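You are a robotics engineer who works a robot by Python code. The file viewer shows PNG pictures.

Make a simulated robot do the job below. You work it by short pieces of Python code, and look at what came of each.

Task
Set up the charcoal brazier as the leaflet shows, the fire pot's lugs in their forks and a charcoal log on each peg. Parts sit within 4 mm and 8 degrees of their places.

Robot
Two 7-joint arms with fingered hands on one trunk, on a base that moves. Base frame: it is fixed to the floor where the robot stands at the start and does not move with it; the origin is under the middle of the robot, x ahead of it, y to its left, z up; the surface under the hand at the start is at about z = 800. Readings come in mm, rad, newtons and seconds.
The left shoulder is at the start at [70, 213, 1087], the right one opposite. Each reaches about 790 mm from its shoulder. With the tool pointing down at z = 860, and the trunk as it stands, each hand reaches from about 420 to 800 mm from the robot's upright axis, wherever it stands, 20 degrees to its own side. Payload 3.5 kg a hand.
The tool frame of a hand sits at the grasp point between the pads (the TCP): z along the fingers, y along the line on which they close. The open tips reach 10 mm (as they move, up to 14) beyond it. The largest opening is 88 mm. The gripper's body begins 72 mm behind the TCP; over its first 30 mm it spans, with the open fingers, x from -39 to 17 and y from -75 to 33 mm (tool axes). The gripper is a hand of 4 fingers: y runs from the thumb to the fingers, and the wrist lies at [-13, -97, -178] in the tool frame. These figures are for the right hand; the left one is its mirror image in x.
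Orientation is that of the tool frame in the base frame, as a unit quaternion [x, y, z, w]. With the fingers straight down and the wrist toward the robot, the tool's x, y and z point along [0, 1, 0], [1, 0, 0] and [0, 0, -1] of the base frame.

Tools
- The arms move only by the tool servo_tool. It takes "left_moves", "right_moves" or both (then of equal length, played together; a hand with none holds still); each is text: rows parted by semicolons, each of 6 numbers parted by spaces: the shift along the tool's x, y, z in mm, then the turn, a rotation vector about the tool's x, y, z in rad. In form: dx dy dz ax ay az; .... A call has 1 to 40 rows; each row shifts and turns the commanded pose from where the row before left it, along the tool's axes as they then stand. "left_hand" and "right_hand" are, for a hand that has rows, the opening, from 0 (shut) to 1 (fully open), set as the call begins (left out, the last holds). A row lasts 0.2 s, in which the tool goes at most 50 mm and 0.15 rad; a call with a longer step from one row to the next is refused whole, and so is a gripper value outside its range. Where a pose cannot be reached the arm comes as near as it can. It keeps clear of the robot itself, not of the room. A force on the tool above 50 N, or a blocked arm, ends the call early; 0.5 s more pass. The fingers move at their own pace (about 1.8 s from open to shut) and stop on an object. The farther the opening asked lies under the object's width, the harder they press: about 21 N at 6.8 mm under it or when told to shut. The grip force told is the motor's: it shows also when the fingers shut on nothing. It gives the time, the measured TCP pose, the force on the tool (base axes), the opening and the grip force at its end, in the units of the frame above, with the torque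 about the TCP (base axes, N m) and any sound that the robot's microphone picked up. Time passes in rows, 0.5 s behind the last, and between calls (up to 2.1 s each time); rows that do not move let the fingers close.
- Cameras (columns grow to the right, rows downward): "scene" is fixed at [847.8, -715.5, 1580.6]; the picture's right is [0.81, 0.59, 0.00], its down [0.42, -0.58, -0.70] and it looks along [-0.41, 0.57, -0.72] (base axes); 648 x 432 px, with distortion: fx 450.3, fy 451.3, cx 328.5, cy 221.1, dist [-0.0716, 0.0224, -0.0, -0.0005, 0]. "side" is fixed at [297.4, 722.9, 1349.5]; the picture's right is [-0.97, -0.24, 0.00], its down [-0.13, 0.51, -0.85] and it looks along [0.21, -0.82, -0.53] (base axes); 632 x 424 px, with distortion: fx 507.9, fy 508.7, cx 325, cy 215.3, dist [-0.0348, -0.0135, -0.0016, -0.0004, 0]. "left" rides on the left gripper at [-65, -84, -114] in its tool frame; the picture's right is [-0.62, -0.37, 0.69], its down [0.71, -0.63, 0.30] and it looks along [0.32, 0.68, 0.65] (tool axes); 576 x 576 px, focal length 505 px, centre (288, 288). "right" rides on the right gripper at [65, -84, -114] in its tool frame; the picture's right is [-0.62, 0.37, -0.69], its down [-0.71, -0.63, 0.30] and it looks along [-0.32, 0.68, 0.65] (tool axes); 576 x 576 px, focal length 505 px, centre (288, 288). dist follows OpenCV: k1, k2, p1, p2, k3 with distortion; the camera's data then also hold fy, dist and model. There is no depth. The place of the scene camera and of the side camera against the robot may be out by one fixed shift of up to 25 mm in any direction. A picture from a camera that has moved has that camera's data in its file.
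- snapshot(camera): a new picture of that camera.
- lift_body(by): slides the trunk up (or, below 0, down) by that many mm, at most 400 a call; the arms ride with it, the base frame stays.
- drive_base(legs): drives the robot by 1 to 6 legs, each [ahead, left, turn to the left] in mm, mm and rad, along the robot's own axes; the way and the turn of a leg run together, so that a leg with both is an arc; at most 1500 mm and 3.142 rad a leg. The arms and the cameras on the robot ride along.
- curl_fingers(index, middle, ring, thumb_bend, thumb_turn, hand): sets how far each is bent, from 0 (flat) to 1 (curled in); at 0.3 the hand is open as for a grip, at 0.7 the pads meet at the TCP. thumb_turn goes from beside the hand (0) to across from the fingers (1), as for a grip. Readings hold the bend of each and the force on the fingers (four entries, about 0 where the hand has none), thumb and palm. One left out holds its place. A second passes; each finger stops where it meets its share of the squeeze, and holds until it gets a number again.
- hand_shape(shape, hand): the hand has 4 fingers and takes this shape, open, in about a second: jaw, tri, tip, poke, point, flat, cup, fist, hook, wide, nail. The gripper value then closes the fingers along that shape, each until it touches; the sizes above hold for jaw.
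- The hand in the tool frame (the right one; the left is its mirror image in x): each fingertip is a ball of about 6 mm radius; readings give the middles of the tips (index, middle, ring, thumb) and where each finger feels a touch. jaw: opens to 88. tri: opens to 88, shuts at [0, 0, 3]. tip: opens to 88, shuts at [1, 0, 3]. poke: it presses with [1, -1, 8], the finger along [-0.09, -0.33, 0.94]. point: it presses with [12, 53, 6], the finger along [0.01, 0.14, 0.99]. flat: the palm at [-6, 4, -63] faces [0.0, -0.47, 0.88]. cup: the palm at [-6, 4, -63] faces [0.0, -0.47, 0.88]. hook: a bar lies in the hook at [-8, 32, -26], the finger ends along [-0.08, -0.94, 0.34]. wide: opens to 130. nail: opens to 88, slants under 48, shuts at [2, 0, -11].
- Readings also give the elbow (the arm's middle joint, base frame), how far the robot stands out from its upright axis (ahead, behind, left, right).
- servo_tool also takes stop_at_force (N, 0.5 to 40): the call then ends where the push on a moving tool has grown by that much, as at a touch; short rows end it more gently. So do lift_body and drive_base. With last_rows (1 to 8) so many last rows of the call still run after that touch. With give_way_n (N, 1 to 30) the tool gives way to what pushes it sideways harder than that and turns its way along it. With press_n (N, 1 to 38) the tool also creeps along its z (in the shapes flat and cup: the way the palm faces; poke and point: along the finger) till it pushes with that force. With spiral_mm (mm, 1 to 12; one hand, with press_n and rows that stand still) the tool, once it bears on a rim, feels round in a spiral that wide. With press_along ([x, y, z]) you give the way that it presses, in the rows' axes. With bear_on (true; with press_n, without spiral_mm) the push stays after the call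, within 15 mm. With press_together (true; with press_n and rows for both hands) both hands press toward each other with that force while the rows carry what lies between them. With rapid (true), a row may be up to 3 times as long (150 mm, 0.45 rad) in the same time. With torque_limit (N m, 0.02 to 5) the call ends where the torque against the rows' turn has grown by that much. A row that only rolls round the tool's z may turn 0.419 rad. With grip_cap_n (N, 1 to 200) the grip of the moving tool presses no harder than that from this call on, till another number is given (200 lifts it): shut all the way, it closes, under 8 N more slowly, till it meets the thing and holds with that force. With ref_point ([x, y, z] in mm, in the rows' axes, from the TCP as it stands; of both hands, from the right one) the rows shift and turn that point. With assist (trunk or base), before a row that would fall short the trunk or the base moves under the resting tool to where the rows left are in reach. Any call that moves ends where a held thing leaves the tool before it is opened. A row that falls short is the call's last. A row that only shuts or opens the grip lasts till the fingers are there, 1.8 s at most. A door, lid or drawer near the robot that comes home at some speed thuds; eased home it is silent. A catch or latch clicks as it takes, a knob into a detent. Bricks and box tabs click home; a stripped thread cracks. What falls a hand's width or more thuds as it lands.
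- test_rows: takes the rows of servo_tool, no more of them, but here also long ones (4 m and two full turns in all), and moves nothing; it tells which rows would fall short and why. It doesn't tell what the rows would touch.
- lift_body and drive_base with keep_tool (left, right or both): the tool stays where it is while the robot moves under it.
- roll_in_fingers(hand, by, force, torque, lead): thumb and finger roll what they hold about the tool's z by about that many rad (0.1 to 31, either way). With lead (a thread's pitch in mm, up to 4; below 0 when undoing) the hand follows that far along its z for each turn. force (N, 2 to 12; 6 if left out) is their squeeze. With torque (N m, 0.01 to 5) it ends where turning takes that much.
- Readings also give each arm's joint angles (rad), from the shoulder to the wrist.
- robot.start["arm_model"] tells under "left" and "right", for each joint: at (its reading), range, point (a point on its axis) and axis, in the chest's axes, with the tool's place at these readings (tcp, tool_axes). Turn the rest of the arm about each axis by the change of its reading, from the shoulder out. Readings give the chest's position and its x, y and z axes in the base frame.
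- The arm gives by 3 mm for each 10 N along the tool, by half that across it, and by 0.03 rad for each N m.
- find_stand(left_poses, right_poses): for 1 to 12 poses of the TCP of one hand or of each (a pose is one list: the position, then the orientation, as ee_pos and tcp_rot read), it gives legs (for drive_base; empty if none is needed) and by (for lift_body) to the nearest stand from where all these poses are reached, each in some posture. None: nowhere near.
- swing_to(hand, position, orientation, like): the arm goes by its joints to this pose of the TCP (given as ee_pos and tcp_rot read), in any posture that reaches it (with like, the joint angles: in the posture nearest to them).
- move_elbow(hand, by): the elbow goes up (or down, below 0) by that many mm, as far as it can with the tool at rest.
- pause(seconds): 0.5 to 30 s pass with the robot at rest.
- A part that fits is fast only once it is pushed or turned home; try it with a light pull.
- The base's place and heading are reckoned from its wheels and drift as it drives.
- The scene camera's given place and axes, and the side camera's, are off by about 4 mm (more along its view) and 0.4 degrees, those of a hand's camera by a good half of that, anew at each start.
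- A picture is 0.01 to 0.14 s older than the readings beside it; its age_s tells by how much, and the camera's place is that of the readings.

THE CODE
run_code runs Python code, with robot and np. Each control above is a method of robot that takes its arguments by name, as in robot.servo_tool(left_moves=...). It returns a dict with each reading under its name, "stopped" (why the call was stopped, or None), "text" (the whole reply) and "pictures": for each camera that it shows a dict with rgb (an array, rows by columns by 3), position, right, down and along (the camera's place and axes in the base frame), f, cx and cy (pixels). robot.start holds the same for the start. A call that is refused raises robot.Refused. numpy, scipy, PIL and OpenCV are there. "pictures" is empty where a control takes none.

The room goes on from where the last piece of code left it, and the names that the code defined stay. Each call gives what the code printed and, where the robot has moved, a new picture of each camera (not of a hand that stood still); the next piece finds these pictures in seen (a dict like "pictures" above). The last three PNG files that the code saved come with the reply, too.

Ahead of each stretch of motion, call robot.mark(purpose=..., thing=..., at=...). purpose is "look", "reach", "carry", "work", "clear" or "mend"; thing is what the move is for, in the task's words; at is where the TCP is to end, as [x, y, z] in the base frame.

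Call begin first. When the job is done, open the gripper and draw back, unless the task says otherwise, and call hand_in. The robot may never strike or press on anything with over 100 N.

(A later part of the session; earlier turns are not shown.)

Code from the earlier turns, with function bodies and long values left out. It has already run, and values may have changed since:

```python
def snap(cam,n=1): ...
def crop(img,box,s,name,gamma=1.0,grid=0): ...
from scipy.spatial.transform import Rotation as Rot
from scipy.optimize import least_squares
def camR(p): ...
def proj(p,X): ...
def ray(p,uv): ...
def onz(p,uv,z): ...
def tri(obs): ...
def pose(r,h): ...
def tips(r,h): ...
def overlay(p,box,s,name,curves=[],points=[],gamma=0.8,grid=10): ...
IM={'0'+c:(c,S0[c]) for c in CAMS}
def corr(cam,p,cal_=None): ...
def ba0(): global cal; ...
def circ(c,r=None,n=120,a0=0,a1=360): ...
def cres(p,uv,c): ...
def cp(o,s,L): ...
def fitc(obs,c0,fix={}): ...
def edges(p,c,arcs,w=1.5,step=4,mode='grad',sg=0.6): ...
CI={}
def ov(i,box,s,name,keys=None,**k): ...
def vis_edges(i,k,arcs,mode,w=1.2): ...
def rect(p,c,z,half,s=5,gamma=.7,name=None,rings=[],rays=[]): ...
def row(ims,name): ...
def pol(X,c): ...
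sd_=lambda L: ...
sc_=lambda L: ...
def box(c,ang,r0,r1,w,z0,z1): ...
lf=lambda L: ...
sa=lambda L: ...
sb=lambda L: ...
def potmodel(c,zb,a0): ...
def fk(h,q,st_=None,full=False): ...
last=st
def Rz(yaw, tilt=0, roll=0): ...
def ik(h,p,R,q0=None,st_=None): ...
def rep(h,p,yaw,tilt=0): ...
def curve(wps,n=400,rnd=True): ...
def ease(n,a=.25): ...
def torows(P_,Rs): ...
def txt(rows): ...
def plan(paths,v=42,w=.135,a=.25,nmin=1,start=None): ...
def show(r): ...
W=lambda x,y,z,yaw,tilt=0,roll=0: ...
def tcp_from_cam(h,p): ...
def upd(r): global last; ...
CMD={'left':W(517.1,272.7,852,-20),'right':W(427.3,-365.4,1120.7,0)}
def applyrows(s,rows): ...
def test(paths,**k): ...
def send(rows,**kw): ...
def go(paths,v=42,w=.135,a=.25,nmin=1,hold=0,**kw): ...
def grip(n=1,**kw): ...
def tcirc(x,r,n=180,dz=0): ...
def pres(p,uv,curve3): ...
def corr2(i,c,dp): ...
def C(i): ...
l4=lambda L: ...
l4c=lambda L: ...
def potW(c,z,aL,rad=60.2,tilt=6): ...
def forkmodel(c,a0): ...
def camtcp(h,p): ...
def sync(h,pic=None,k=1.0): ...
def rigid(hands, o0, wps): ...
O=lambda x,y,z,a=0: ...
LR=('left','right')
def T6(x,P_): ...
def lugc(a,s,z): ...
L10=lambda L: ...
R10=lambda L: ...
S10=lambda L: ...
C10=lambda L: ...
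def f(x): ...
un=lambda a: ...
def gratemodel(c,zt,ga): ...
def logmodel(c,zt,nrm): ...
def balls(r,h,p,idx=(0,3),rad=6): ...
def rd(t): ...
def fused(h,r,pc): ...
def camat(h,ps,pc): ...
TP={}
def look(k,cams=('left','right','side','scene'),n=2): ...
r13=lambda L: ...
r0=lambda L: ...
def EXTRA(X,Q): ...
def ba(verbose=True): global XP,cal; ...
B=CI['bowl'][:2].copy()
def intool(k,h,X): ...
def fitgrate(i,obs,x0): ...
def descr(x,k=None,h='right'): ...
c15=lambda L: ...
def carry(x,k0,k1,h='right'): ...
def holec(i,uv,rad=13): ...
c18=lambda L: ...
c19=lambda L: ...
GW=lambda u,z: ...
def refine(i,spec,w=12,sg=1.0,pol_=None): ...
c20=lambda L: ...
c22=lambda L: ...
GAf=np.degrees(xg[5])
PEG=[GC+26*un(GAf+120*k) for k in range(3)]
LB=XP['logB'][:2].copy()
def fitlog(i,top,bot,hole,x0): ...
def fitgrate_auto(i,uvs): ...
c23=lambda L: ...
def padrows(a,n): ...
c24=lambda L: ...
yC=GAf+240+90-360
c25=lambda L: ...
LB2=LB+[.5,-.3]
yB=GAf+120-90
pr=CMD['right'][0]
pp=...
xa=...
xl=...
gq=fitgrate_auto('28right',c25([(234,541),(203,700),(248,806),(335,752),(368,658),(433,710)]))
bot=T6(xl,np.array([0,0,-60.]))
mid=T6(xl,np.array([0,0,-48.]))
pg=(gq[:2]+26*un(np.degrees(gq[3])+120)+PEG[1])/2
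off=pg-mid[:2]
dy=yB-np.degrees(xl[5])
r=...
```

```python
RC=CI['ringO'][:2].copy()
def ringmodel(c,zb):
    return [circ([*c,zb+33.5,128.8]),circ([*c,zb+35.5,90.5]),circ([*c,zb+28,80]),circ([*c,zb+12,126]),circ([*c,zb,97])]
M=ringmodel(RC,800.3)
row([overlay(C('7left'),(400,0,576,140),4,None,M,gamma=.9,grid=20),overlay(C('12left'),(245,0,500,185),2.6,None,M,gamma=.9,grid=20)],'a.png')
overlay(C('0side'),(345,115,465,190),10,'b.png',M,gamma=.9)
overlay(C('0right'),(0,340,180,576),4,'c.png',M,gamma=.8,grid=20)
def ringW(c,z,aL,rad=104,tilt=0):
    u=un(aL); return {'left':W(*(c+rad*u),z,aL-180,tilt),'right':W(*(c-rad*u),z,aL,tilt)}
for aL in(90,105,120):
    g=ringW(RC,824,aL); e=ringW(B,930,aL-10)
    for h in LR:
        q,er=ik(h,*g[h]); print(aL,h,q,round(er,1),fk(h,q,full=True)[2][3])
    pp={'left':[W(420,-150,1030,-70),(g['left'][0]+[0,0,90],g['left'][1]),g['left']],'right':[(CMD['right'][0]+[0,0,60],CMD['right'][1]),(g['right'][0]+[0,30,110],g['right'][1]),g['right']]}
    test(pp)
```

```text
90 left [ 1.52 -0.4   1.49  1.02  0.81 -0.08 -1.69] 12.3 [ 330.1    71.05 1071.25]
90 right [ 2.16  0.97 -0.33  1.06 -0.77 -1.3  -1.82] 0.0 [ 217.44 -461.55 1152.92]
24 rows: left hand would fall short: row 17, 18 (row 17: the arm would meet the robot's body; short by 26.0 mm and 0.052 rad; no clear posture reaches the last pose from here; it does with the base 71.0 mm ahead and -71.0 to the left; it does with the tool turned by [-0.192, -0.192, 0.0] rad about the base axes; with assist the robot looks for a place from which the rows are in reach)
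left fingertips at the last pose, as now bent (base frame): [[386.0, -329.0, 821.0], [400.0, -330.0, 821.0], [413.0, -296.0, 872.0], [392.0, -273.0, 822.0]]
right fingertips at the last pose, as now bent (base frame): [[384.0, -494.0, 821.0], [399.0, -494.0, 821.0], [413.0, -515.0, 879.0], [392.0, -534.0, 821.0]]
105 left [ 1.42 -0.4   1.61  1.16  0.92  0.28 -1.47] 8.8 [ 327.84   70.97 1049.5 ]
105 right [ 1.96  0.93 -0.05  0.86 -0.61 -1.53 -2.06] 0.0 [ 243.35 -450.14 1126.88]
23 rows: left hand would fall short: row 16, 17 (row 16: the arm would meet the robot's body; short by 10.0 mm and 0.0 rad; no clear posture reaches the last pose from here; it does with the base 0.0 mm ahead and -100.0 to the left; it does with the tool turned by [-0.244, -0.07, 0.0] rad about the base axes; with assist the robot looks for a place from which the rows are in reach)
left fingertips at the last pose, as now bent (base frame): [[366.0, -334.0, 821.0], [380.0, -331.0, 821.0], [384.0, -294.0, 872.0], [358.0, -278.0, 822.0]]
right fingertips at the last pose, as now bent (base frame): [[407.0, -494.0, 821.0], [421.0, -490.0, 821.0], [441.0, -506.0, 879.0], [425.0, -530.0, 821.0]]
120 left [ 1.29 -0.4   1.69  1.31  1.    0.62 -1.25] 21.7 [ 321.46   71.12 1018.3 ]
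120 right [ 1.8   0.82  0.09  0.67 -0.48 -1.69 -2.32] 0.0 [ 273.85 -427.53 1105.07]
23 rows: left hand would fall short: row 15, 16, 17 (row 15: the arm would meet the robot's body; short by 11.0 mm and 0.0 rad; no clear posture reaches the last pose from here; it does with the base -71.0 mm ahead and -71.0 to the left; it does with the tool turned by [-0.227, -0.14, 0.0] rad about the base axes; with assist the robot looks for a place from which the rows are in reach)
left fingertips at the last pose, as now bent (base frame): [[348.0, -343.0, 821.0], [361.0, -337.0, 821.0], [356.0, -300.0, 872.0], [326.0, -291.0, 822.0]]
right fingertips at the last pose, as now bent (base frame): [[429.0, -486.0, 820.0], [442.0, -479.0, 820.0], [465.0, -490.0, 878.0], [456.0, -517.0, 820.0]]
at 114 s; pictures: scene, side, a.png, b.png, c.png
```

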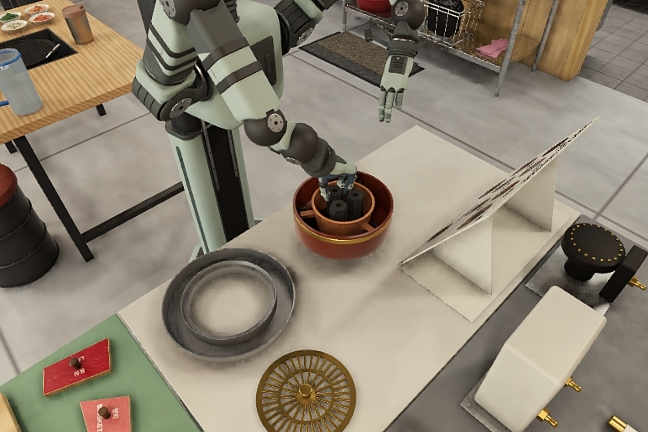

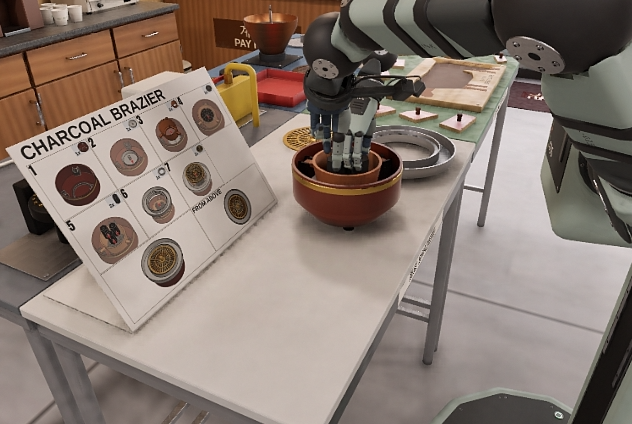

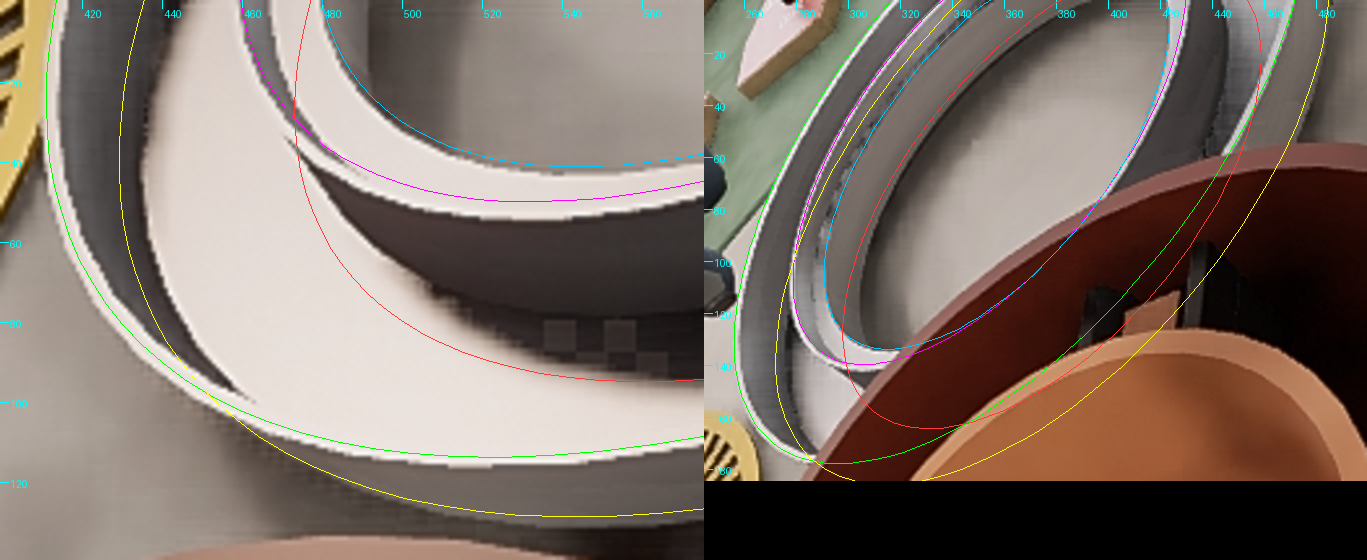

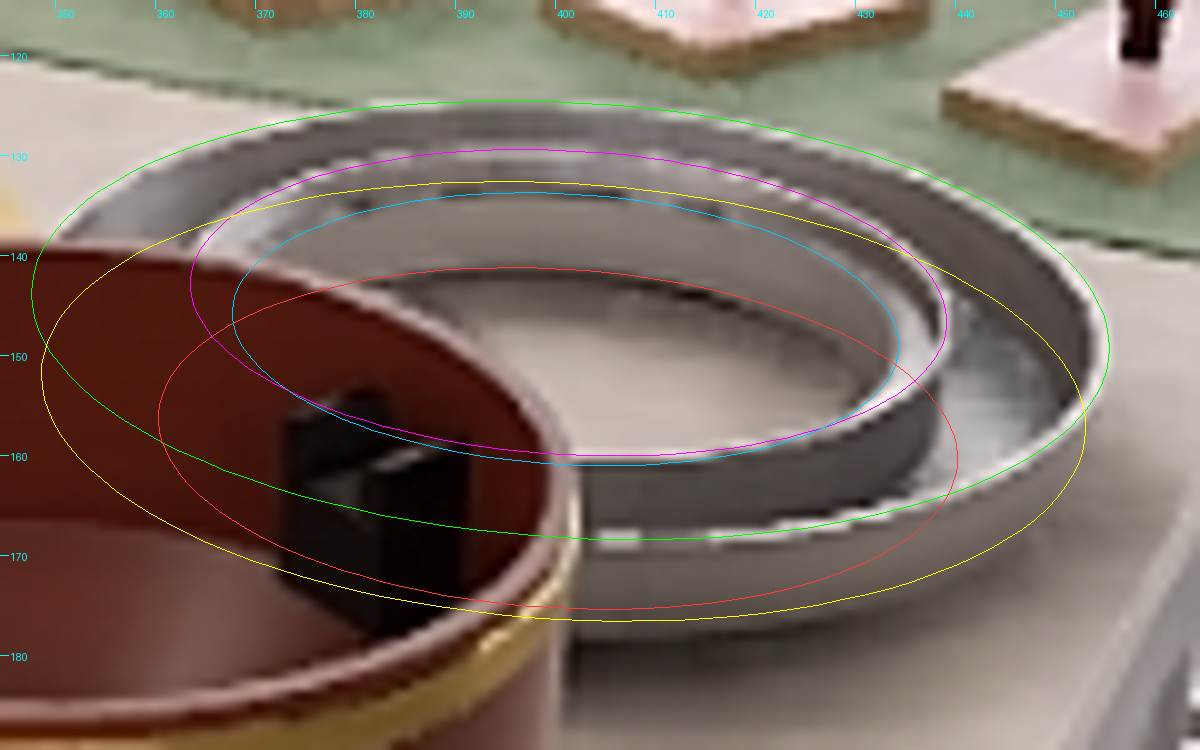

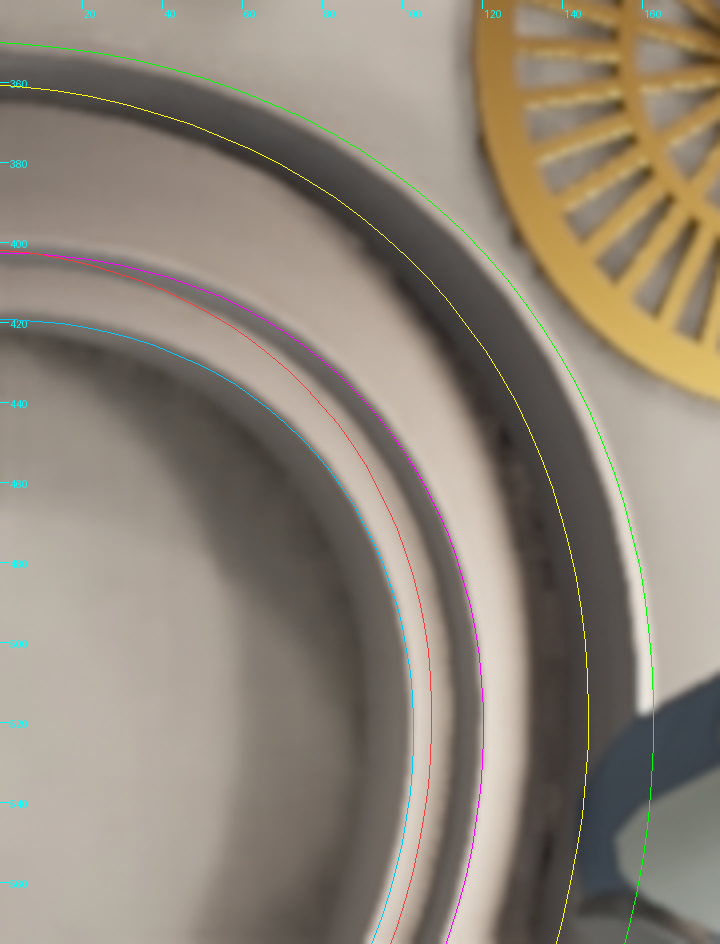

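```python
pq=lambda w:[*w[0].tolist(),*Rot.from_matrix(w[1]).as_quat().tolist()]
for aL in(90,100):
    ps=[ringW(RC,824,aL),ringW(RC,980,aL),ringW(B,980,80),ringW(B,925,80)]
    r=robot.find_stand(left_poses=[pq(p['left']) for p in ps],right_poses=[pq(p['right']) for p in ps]); print(r['text'])
print('table edge',onz(C('0scene'),[(118,313),(417,125)],800))
print('legs (side)',onz(C('0side'),[(428,362),(481,226),(435,351)],0))
print('base (side)',onz(C('0side'),[(432,422),(462,398),(490,388),(560,402)],150))
print('other (scene)',onz(C('0scene'),[(88,258),(30,285),(100,113)],0))
def stand(dx,dy,th):
    Rb=Rot.from_euler('z',th).as_matrix(); s=dict(last); s['chest axes']=(Rb@np.array(last['chest axes']).T).T; s['chest position']=np.array(last['chest position'])+[dx,dy,0]; return s
for nm,s in(('turn -.4',stand(0,0,-.4)),('side 170',stand(0,-170,0)),('side 100 turn .2',stand(0,-100,-.2)),('side 120 turn .25',stand(0,-120,-.25))):
    print(nm)
    for g in(ringW(RC,824,90),ringW(B,930,80)):
        for h in LR:
            q,er=ik(h,*g[h],st_=s); print('  ',h,q,round(er,1),fk(h,q,s,full=True)[2][3])
```

```text
legs: [[75.0, -75.0, 0.0]]
by: 0.0
legs: [[75.0, -75.0, 0.0]]
by: 0.0
table edge [[ 216.5  -548.86  800.  ]
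 [ 396.83  381.95  800.  ]]
legs (side) [[  247.89  -515.48     0.  ]
 [   65.02 -1438.83     0.  ]
 [  228.06  -571.87     0.  ]]
base (side) [[ 225.17 -164.52  150.  ]
 [ 148.75 -263.33  150.  ]
 [  71.11 -317.52  150.  ]
 [-120.33 -311.72  150.  ]]
other (scene) [[ -796.65  -289.26     0.  ]
 [ -875.2   -533.07     0.  ]
 [-1806.37   474.16     0.  ]]
turn -.4
   left [ 1.94 -0.03  0.89  1.54  0.3  -0.08 -1.02] 0.0 [ 394.38   31.2  1175.86]
   right [ 1.68  0.51  0.4   0.6  -0.37 -1.55 -1.96] 0.0 [ 173.82 -448.54 1090.27]
   left [ 2.45  0.8   0.58  1.94  0.37 -0.57 -1.61] 0.0 [ 371.59  292.38 1237.76]
   right [ 2.27  0.02  0.15  1.41 -0.78 -0.8  -1.12] 0.0 [ 206.27 -318.63 1255.45]
side 170
   left [ 1.98 -0.01  0.91  1.74  0.21 -0.15 -1.27] 0.0 [ 347.91   17.45 1187.26]
   right [ 2.29  0.48 -0.55  1.75 -0.85 -0.73 -1.8 ] 0.0 [ 278.16 -531.89 1236.68]
   left [ 2.31  0.56  0.56  1.63  0.21 -0.93 -1.85] 0.0 [ 277.56  187.46 1241.55]
   right [ 2.55 -0.01  0.05  1.92 -0.66 -0.38 -1.02] 0.0 [ 258.86 -379.19 1315.59]
side 100 turn .2
   left [ 1.98  0.02  0.9   1.72  0.25 -0.07 -1.15] 0.0 [ 380.89   23.08 1186.5 ]
   right [ 2.1   0.5  -0.28  1.35 -0.89 -0.97 -1.65] 0.0 [ 227.4  -513.56 1191.37]
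   left [ 2.41  0.73  0.54  1.83  0.32 -0.75 -1.77] 0.0 [ 316.26  243.22 1241.42]
   right [ 2.45 -0.02  0.09  1.73 -0.72 -0.54 -1.07] 0.0 [ 235.48 -354.72 1294.81]
side 120 turn .25
   left [ 2.    0.14  0.87  1.84  0.25 -0.02 -1.16] 0.0 [ 393.11   18.96 1192.56]
   right [ 2.08  0.41 -0.23  1.37 -0.89 -0.93 -1.63] 0.0 [ 225.13 -523.21 1194.04]
   left [ 2.51  0.84  0.45  1.88  0.39 -0.76 -1.84] 0.0 [ 311.78  238.33 1238.19]
   right [ 2.42 -0.09  0.17  1.67 -0.71 -0.53 -1.02] 0.0 [ 231.55 -365.13 1288.78]
at 114 s; pictures: scene, side
```

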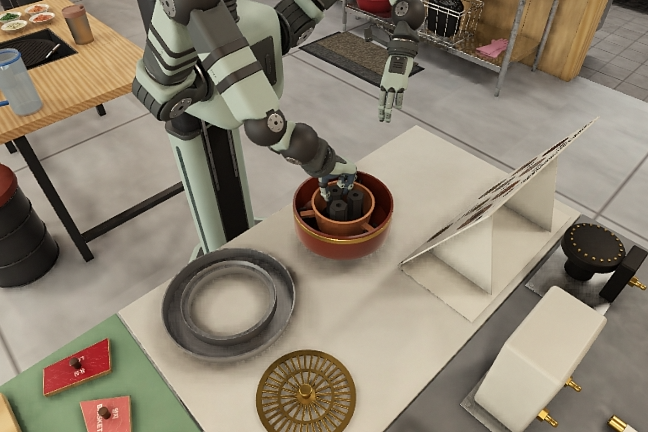

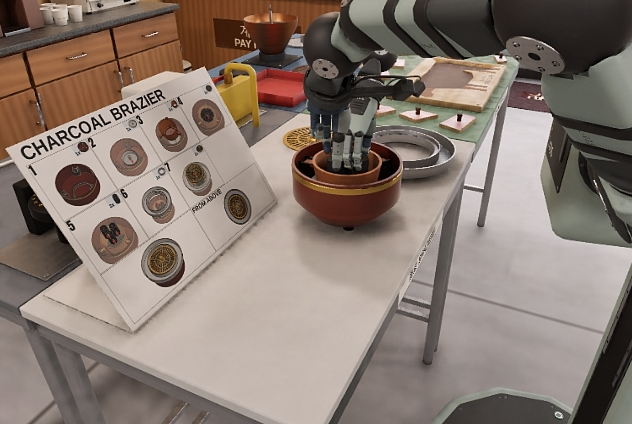

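```python
robot.mark(purpose='clear',thing='charcoal log',at=[440,-150,1000])
r=grip(right_hand=0.5)
pr=CMD['right'][0]
r=go({'right':[(pr+[0,0,40],CMD['right'][1]),W(438,-160,1000,82)]},v=24,a=.3)
look('30',n=3)
M=logmodel(PEG[0],927,GAf-90)[::2]+logmodel(PEG[1],927,yB)[::2]+logmodel(PEG[2],927,yC)[::2]+[circ(CI['p2I']),circ(CI['bowlO'])]
row([overlay(C('30right'),(0,200,356,576),2,None,M,grid=20,gamma=.5),overlay(C('30left'),(235,0,555,330),2,None,M,grid=20,gamma=.5)],'a.png')
overlay(C('30scene'),(290,160,400,245),9,'b.png',M,gamma=.5)
```

```text
t 116.0 stopped None
left [ 445.3   79.5 1020. ] yaw -69.7 z [0.001, -0.006, -1.0] F [-0.8, 0.6, 0.3] M [0.0, -0.02, -0.02] w 42.9 gf 0.0 [0.1, 0.0, 0.1, 0.1, 0.0, 0.1]
right [ 442.3 -113.3  918.4] yaw 75.5 z [0.004, -0.001, -1.0] F [-0.1, 0.0, -0.1] M [0.01, 0.03, 0.01] w 43.8 gf 0.1 [0.0, 0.0, 0.0, 0.1, 0.0, 0.0]
   right meas-cmd [-0.4 -0.4  0.1] [0. 0. 0.] q [2.573, 0.08, -0.093, 2.021, -0.67, -0.356, -1.14]
t 117.7 stopped None
left [ 445.5   79.3 1019.9] yaw -69.7 z [0.001, -0.004, -1.0] F [0.5, 0.3, -0.2] M [0.0, 0.02, -0.02] w 42.9 gf 0.1 [0.0, 0.0, 0.0, 0.0, 0.1, 0.1]
right [ 438.2 -160.5 1001.5] yaw 82.3 z [-0.004, 0.002, -1.0] F [0.9, 0.3, 0.1] M [0.02, -0.02, 0.0] w 43.8 gf 0.1 [0.0, 0.0, 0.1, 0.0, 0.0, 0.0]
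   right meas-cmd [ 0.2 -0.5  1.5] [0.13 0.22 0.32] q [2.747, 0.19, -0.176, 1.915, -0.754, -0.721, -1.136]
left fused [ 445.13   79.8  1019.34] -cmd [ 0.13 -0.2  -0.66]
right fused [ 437.55 -161.63 1000.93] -cmd [-0.45 -1.63  0.93]
at 118 s; pictures: scene, right, side, a.png, b.png
```

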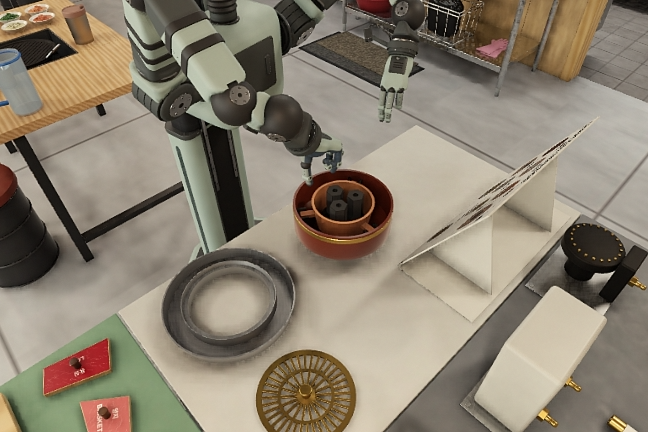

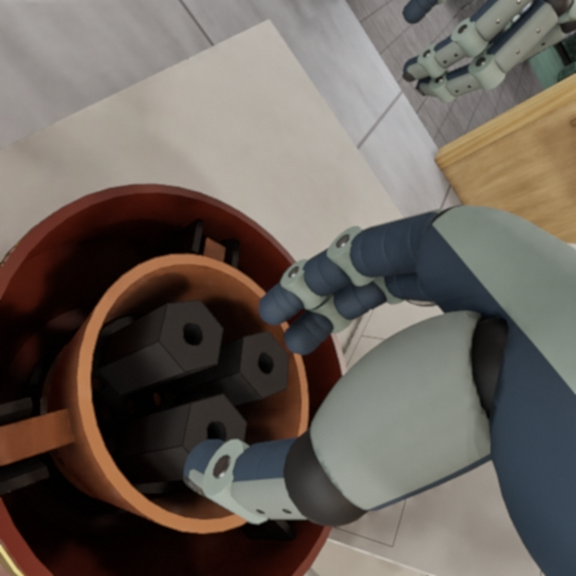

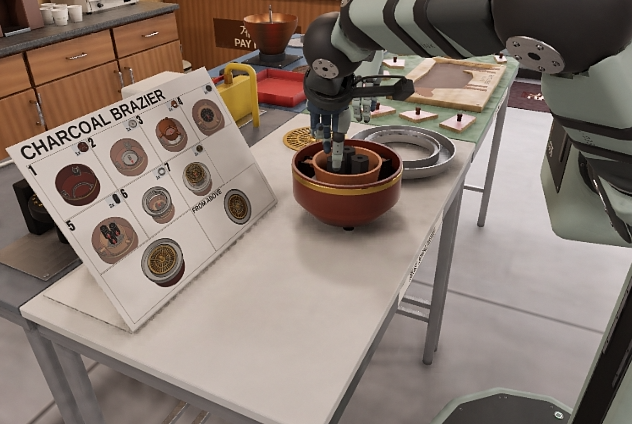

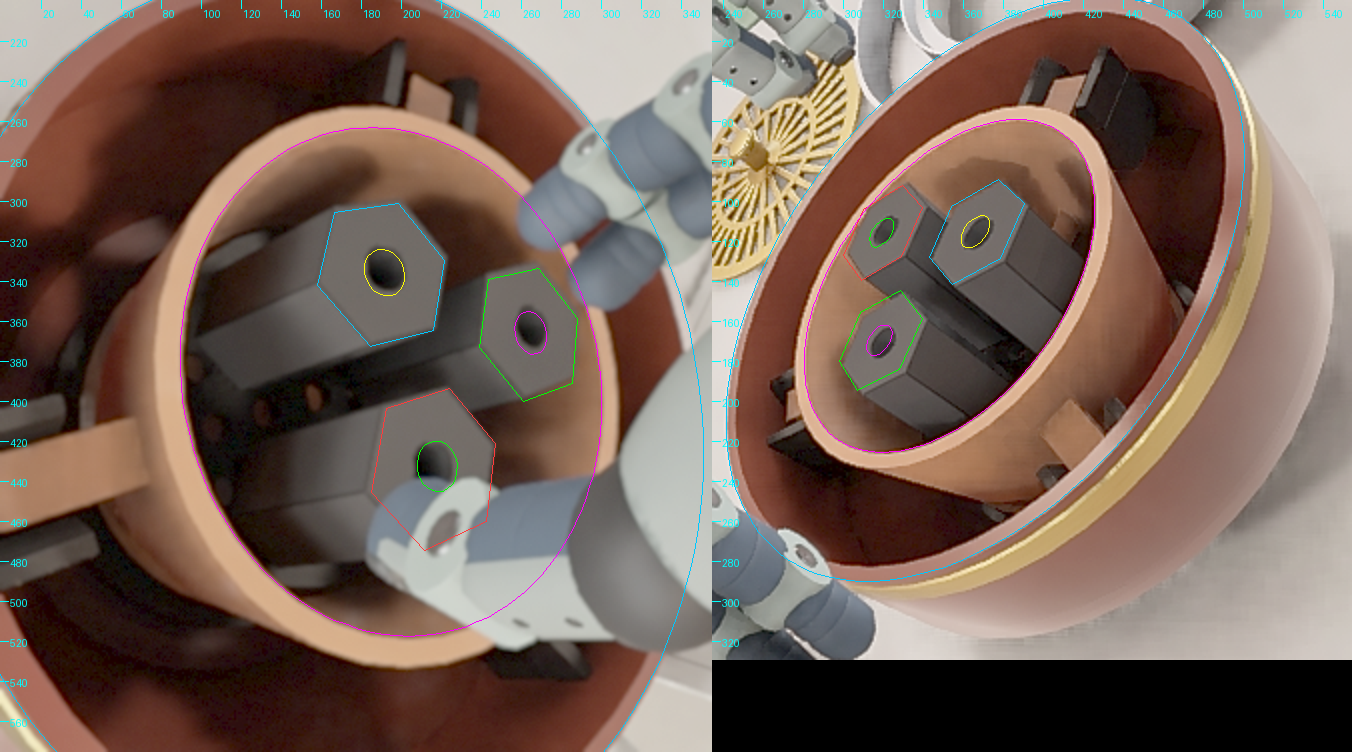

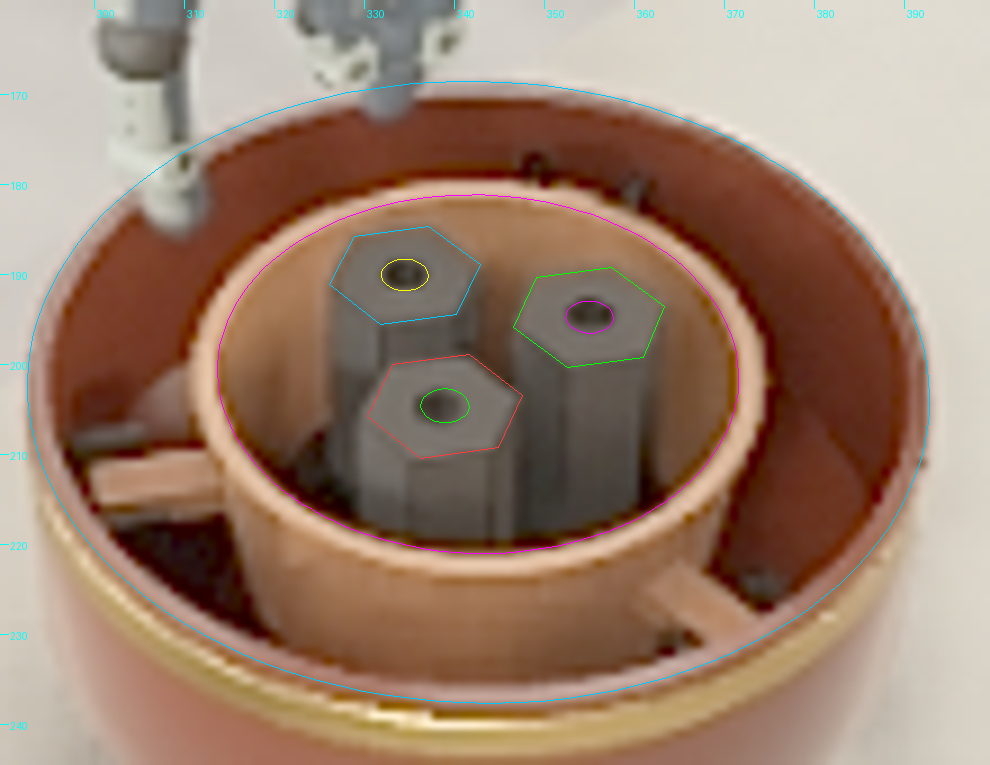

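```python
robot.mark(purpose='reach',thing='ring',at=[438,-320,1000])
r=upd(robot.drive_base(legs=[[0,-160,0]])); print(r['robot x, y, heading'],r['chest position'])
for h in LR: CMD[h]=pose(r,h)
look('31')
M=logmodel(PEG[0],927,GAf-90)[::2]+logmodel(PEG[1],927,yB)[::2]+logmodel(PEG[2],927,yC)[::2]+[circ(CI['p2I']),circ(CI['bowlO'])]+ringmodel(RC,800.3)[:3]+[circ(CI['grill'])]
row([overlay(C('31right'),(0,0,576,576),1.2,None,M,grid=40,gamma=.6),overlay(C('31left'),(0,0,576,576),1.2,None,M,grid=40,gamma=.6)],'a.png')
```

```text
t 119.5 stopped None
left [ 445.5  -81.7 1020.1] yaw -69.9 z [0.003, -0.004, -1.0] F [-0.5, -0.1, 0.2] M [0.02, 0.01, 0.02] w 42.9 gf 0.0 [0.0, 0.0, 0.0, 0.0, 0.1, 0.0]
right [ 438.1 -321.6 1000.1] yaw 82.1 z [-0.002, 0.004, -1.0] F [0.2, -0.9, 0.0] M [0.01, -0.05, -0.01] w 43.8 gf 0.0 [0.0, 0.0, 0.1, 0.0, 0.0, 0.1]
[-0.3, -159.3, 0.005] [3.2, -160.1, 1087.6]
left fused [ 445.71  -81.29 1019.4 ] -cmd [ 0.21  0.41 -0.7 ]
right fused [ 437.67 -321.54  999.8 ] -cmd [-0.43  0.06 -0.3 ]
at 120 s; pictures: scene, right, left, side, a.png
```

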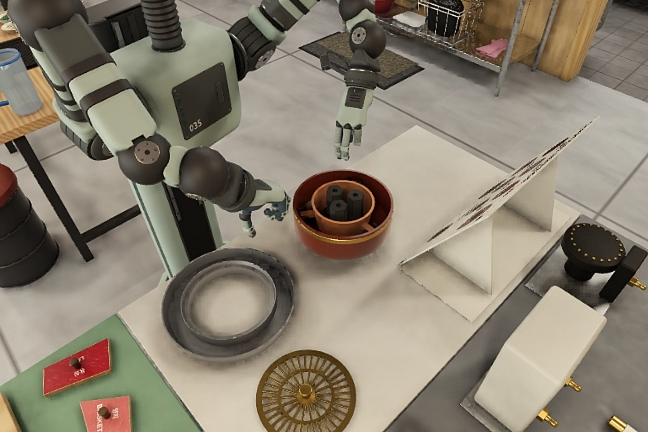

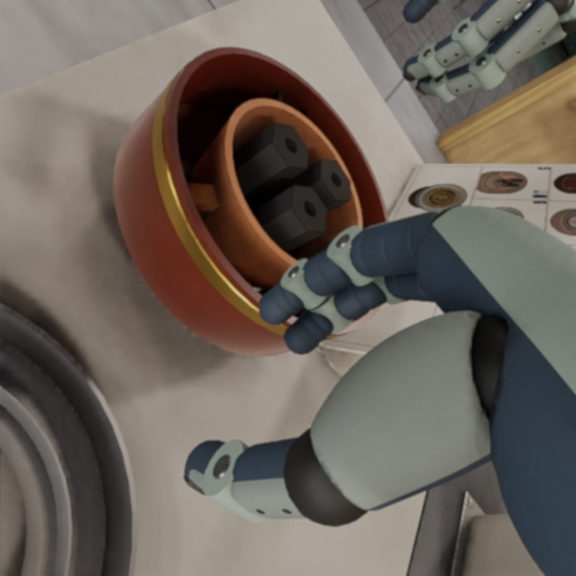

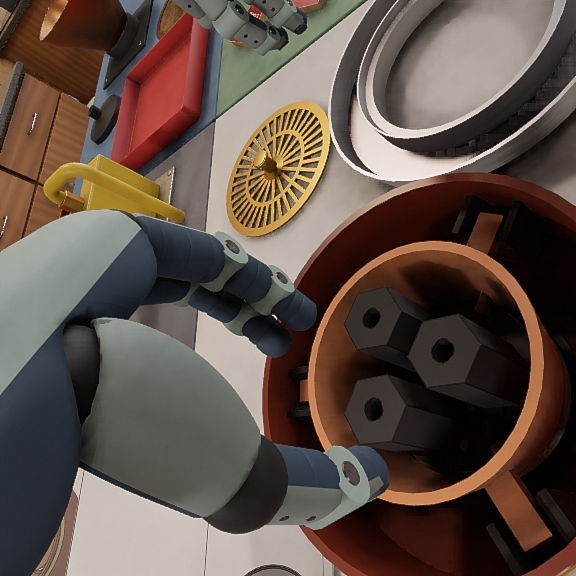

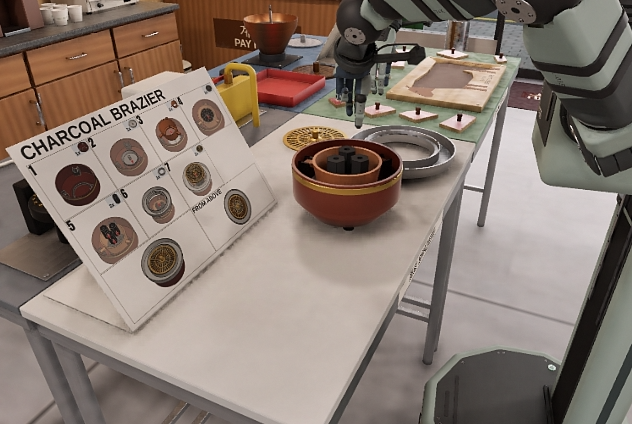

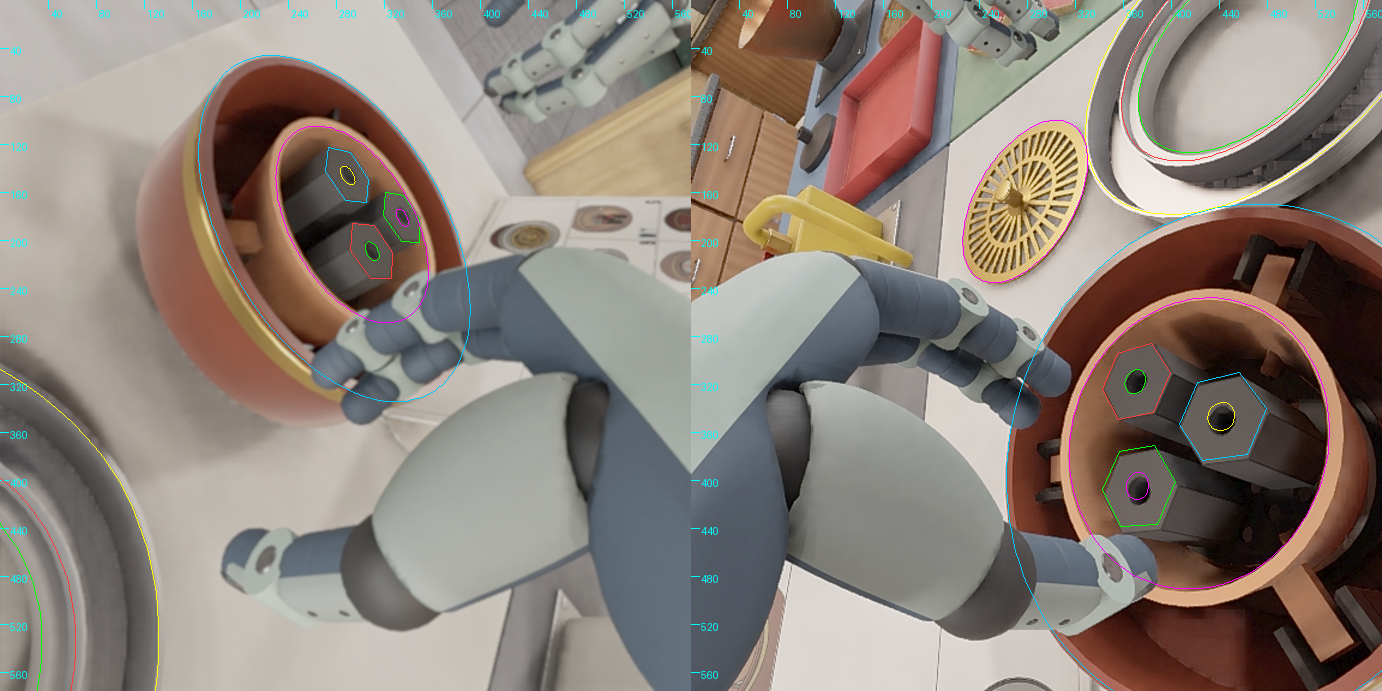

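```python
for h in LR: CMD[h]=TP['31'+h]
g=ringW(RC,824.5,90,rad=102.8); up=lambda w,dz,d=(0,0):(w[0]+[d[0],d[1],dz],w[1])
pp={'left':[W(412,-235,1000,-83),up(g['left'],95,(1,4)),up(g['left'],38)],'right':[W(405,-455,975,87),up(g['right'],90,(1,3)),up(g['right'],38)]}
test({h:pp[h]+[g[h]] for h in LR})
robot.mark(purpose='reach',thing='ring',at=g['right'][0].tolist())
r=go(pp,v=34,a=.3,hold=1,left_hand=0.78,right_hand=0.78)
look('32')
M=ringmodel(RC,800.3)[:4]
row([overlay(C('32left'),(150,0,576,576),1.6,None,M,grid=40,gamma=.8),overlay(C('32right'),(0,0,426,576),1.6,None,M,grid=40,gamma=.8)],'a.png')
```

```text
12 rows: every row is in reach
left fingertips at the last pose, as now bent (base frame): [[383.0, -327.0, 821.0], [397.0, -328.0, 821.0], [411.0, -294.0, 872.0], [390.0, -271.0, 822.0]]
right fingertips at the last pose, as now bent (base frame): [[382.0, -479.0, 822.0], [397.0, -479.0, 822.0], [411.0, -512.0, 872.0], [390.0, -536.0, 822.0]]
t 123.7 stopped None
left [ 390.6 -300.5  862.7] yaw -90.0 z [0.0, 0.002, -1.0] F [-0.9, 0.8, 0.6] M [0.01, 0.01, 0.02] w 69.9 gf 0.2 [0.0, 0.1, 0.1, 0.0, 0.1, 0.0]
right [ 390.7 -507.   863.5] yaw 90.0 z [-0.002, 0.0, -1.0] F [0.1, 0.0, -0.4] M [0.0, 0.02, 0.01] w 69.6 gf 0.1 [0.0, 0.1, 0.0, 0.0, 0.1, 0.0]
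   left meas-cmd [0.19 1.78 0.2 ] [ 0.11  0.   -0.  ] q [2.084, -0.017, 0.939, 1.758, 0.208, -0.206, -1.185]
   right meas-cmd [0.29 0.88 1.  ] [0.   0.11 0.  ] q [2.433, 0.478, -0.586, 1.782, -0.831, -0.824, -1.777]
left fused [ 390.89 -299.97  862.3 ] -cmd [ 0.48  2.31 -0.2 ]
right fused [ 390.7  -507.76  863.37] -cmd [0.29 0.12 0.87]
at 124 s; pictures: scene, right, left, side, a.png
```

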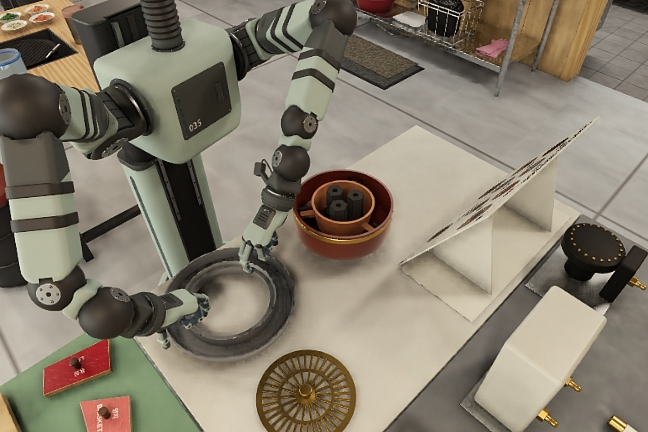

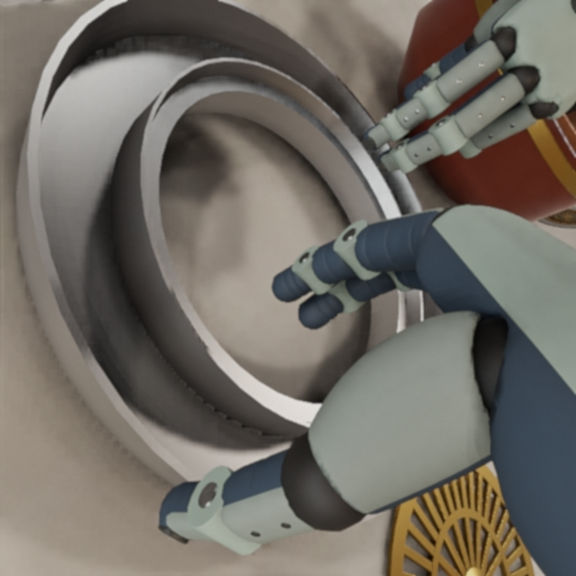

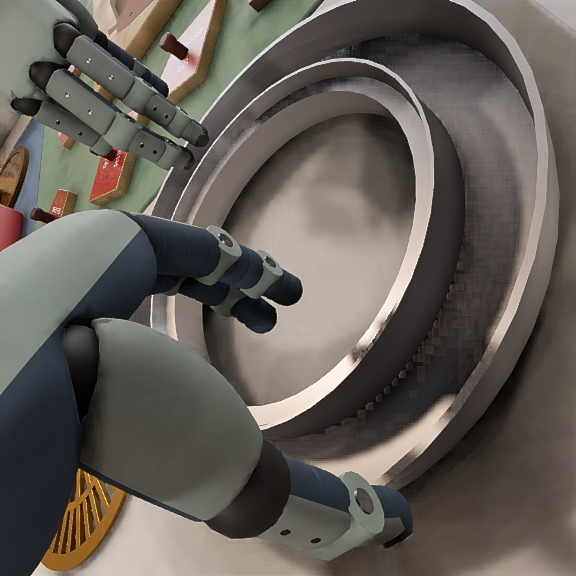

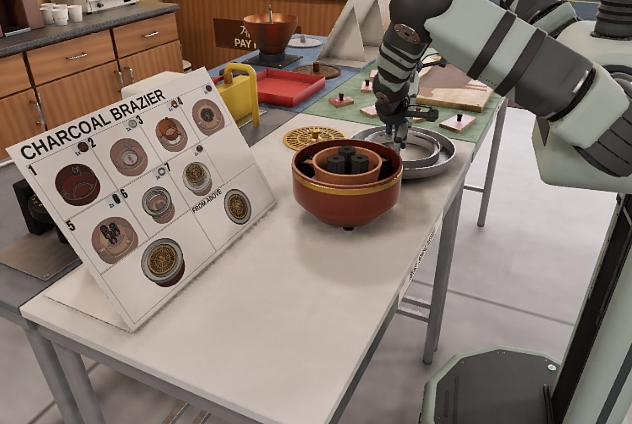

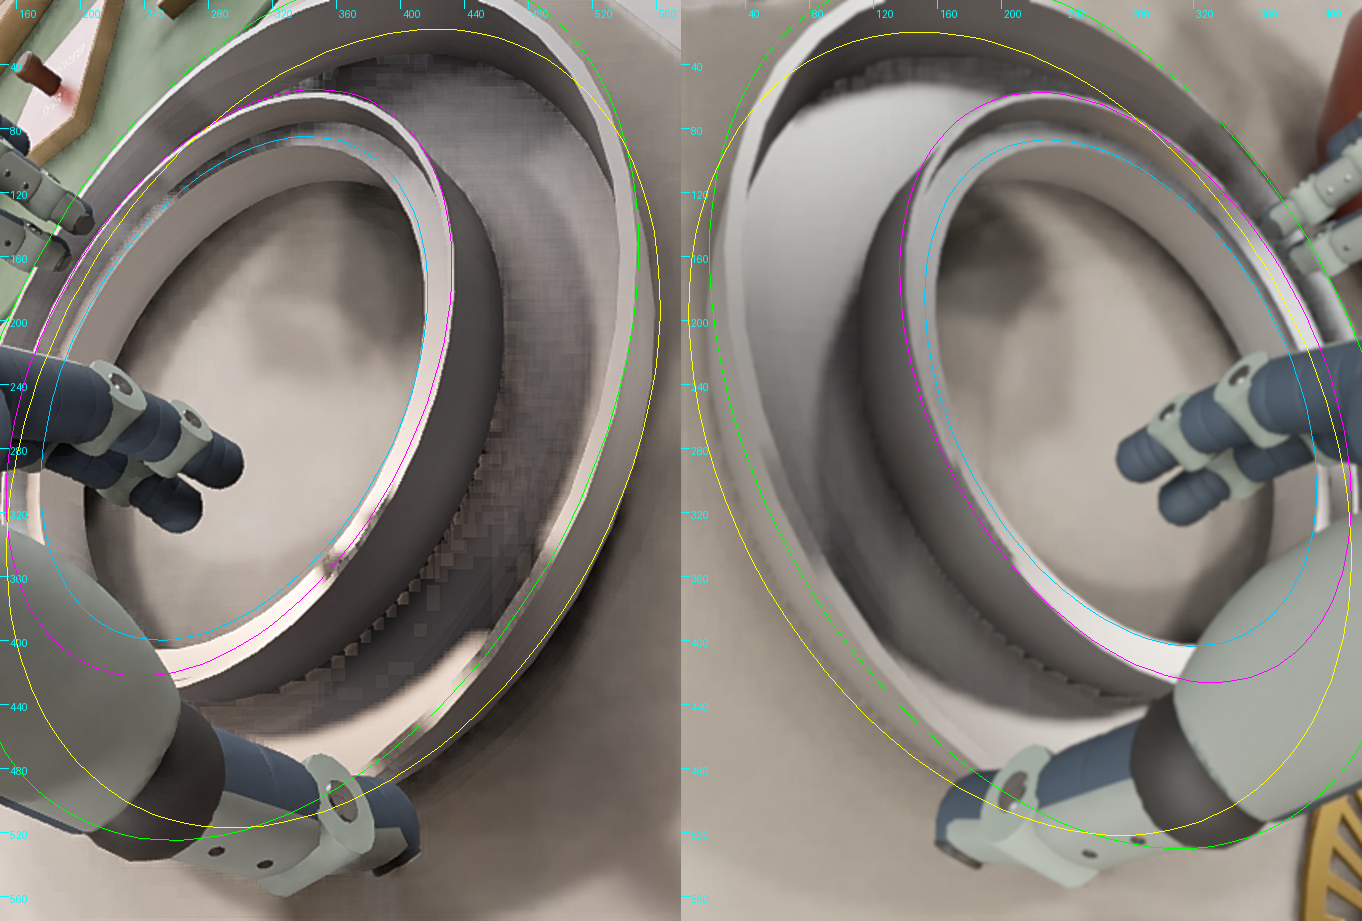

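```python
L32=lambda L:cp((150,0),1.6,L); R32=lambda L:cp((0,0),1.6,np.array(L)-[681,0])
ob={'wall':(L32([(320,92),(400,122),(445,190),(455,260),(440,380),(400,490),(340,580),(260,652),(185,686)]),R32([(1040,92),(960,115),(915,185),(904,270),(920,390),(970,510),(1050,605),(1160,675)])),
'bore':(L32([(310,143),(370,162),(415,220),(425,290),(405,400),(350,520),(270,605),(165,650),(230,168),(150,230),(70,350)]),R32([(1060,146),(990,160),(945,210),(935,290),(960,410),(1020,530),(1100,610),(1190,645),(1150,180),(1230,255)])),
'borebot':(L32([(330,180),(270,192),(200,240),(130,340),(88,480)]),R32([(1040,180),(1110,200),(1180,265),(1240,360),(1272,490)])),
'rim':(L32([(590,70),(630,180),(640,270),(620,400),(560,560),(470,695),(390,775)]),R32([(770,55),(730,160),(724,260),(745,390),(800,540),(880,680),(945,760)]))}
ks=list(ob)
def f(x): return np.concatenate([cres(C(i),uv,[x[0],x[1],x[2+2*j],x[3+2*j]]) for j,k in enumerate(ks) for i,uv in zip(('32left','32right'),ob[k])])
s=least_squares(f,[*RC,835,92,828,80,810,80,833,129],loss='soft_l1'); print(s.x,np.sqrt(np.mean(s.fun**2)))
xr=s.x
# refine on edges
for it in range(1):
    for j,k in enumerate(ks):
        c=[xr[0],xr[1],xr[2+2*j],xr[3+2*j]]; new=[]
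        for i,uv in zip(('32left','32right'),ob[k]):
            a=np.degrees(np.arctan2(*(onz(C(i),uv,c[2])[:,:2]-c[:2]).T[::-1]))
            e=edges(C(i),c,[(b-4,b+4) for b in a],w=2.2,step=2.6,sg=.7); new.append(e)
        ob[k]=new
    s=least_squares(f,xr,loss='soft_l1',f_scale=.5); xr=s.x; print(xr,np.sqrt(np.mean(s.fun**2)))
RM=[(xr[2+2*j],xr[3+2*j]) for j in range(4)]; RC2=xr[:2].copy()
M=[circ([*RC2,z,r_]) for z,r_ in RM]+[circ([*RC2,810,122])]
row([overlay(C('32left'),(150,0,576,576),1.6,None,M,grid=40,gamma=.8),overlay(C('32right'),(0,0,426,576),1.6,None,M,grid=40,gamma=.8)],'a.png')
```

```text
[ 392.25 -403.41  835.55   92.17  828.23   79.67  805.5    81.85  834.01  129.43] 2.2626534662628415
[ 392.73 -403.45  836.     92.13  828.     79.87  807.31   80.41  836.47  130.21] 0.455417534150096
at 124 s; pictures: a.png
```

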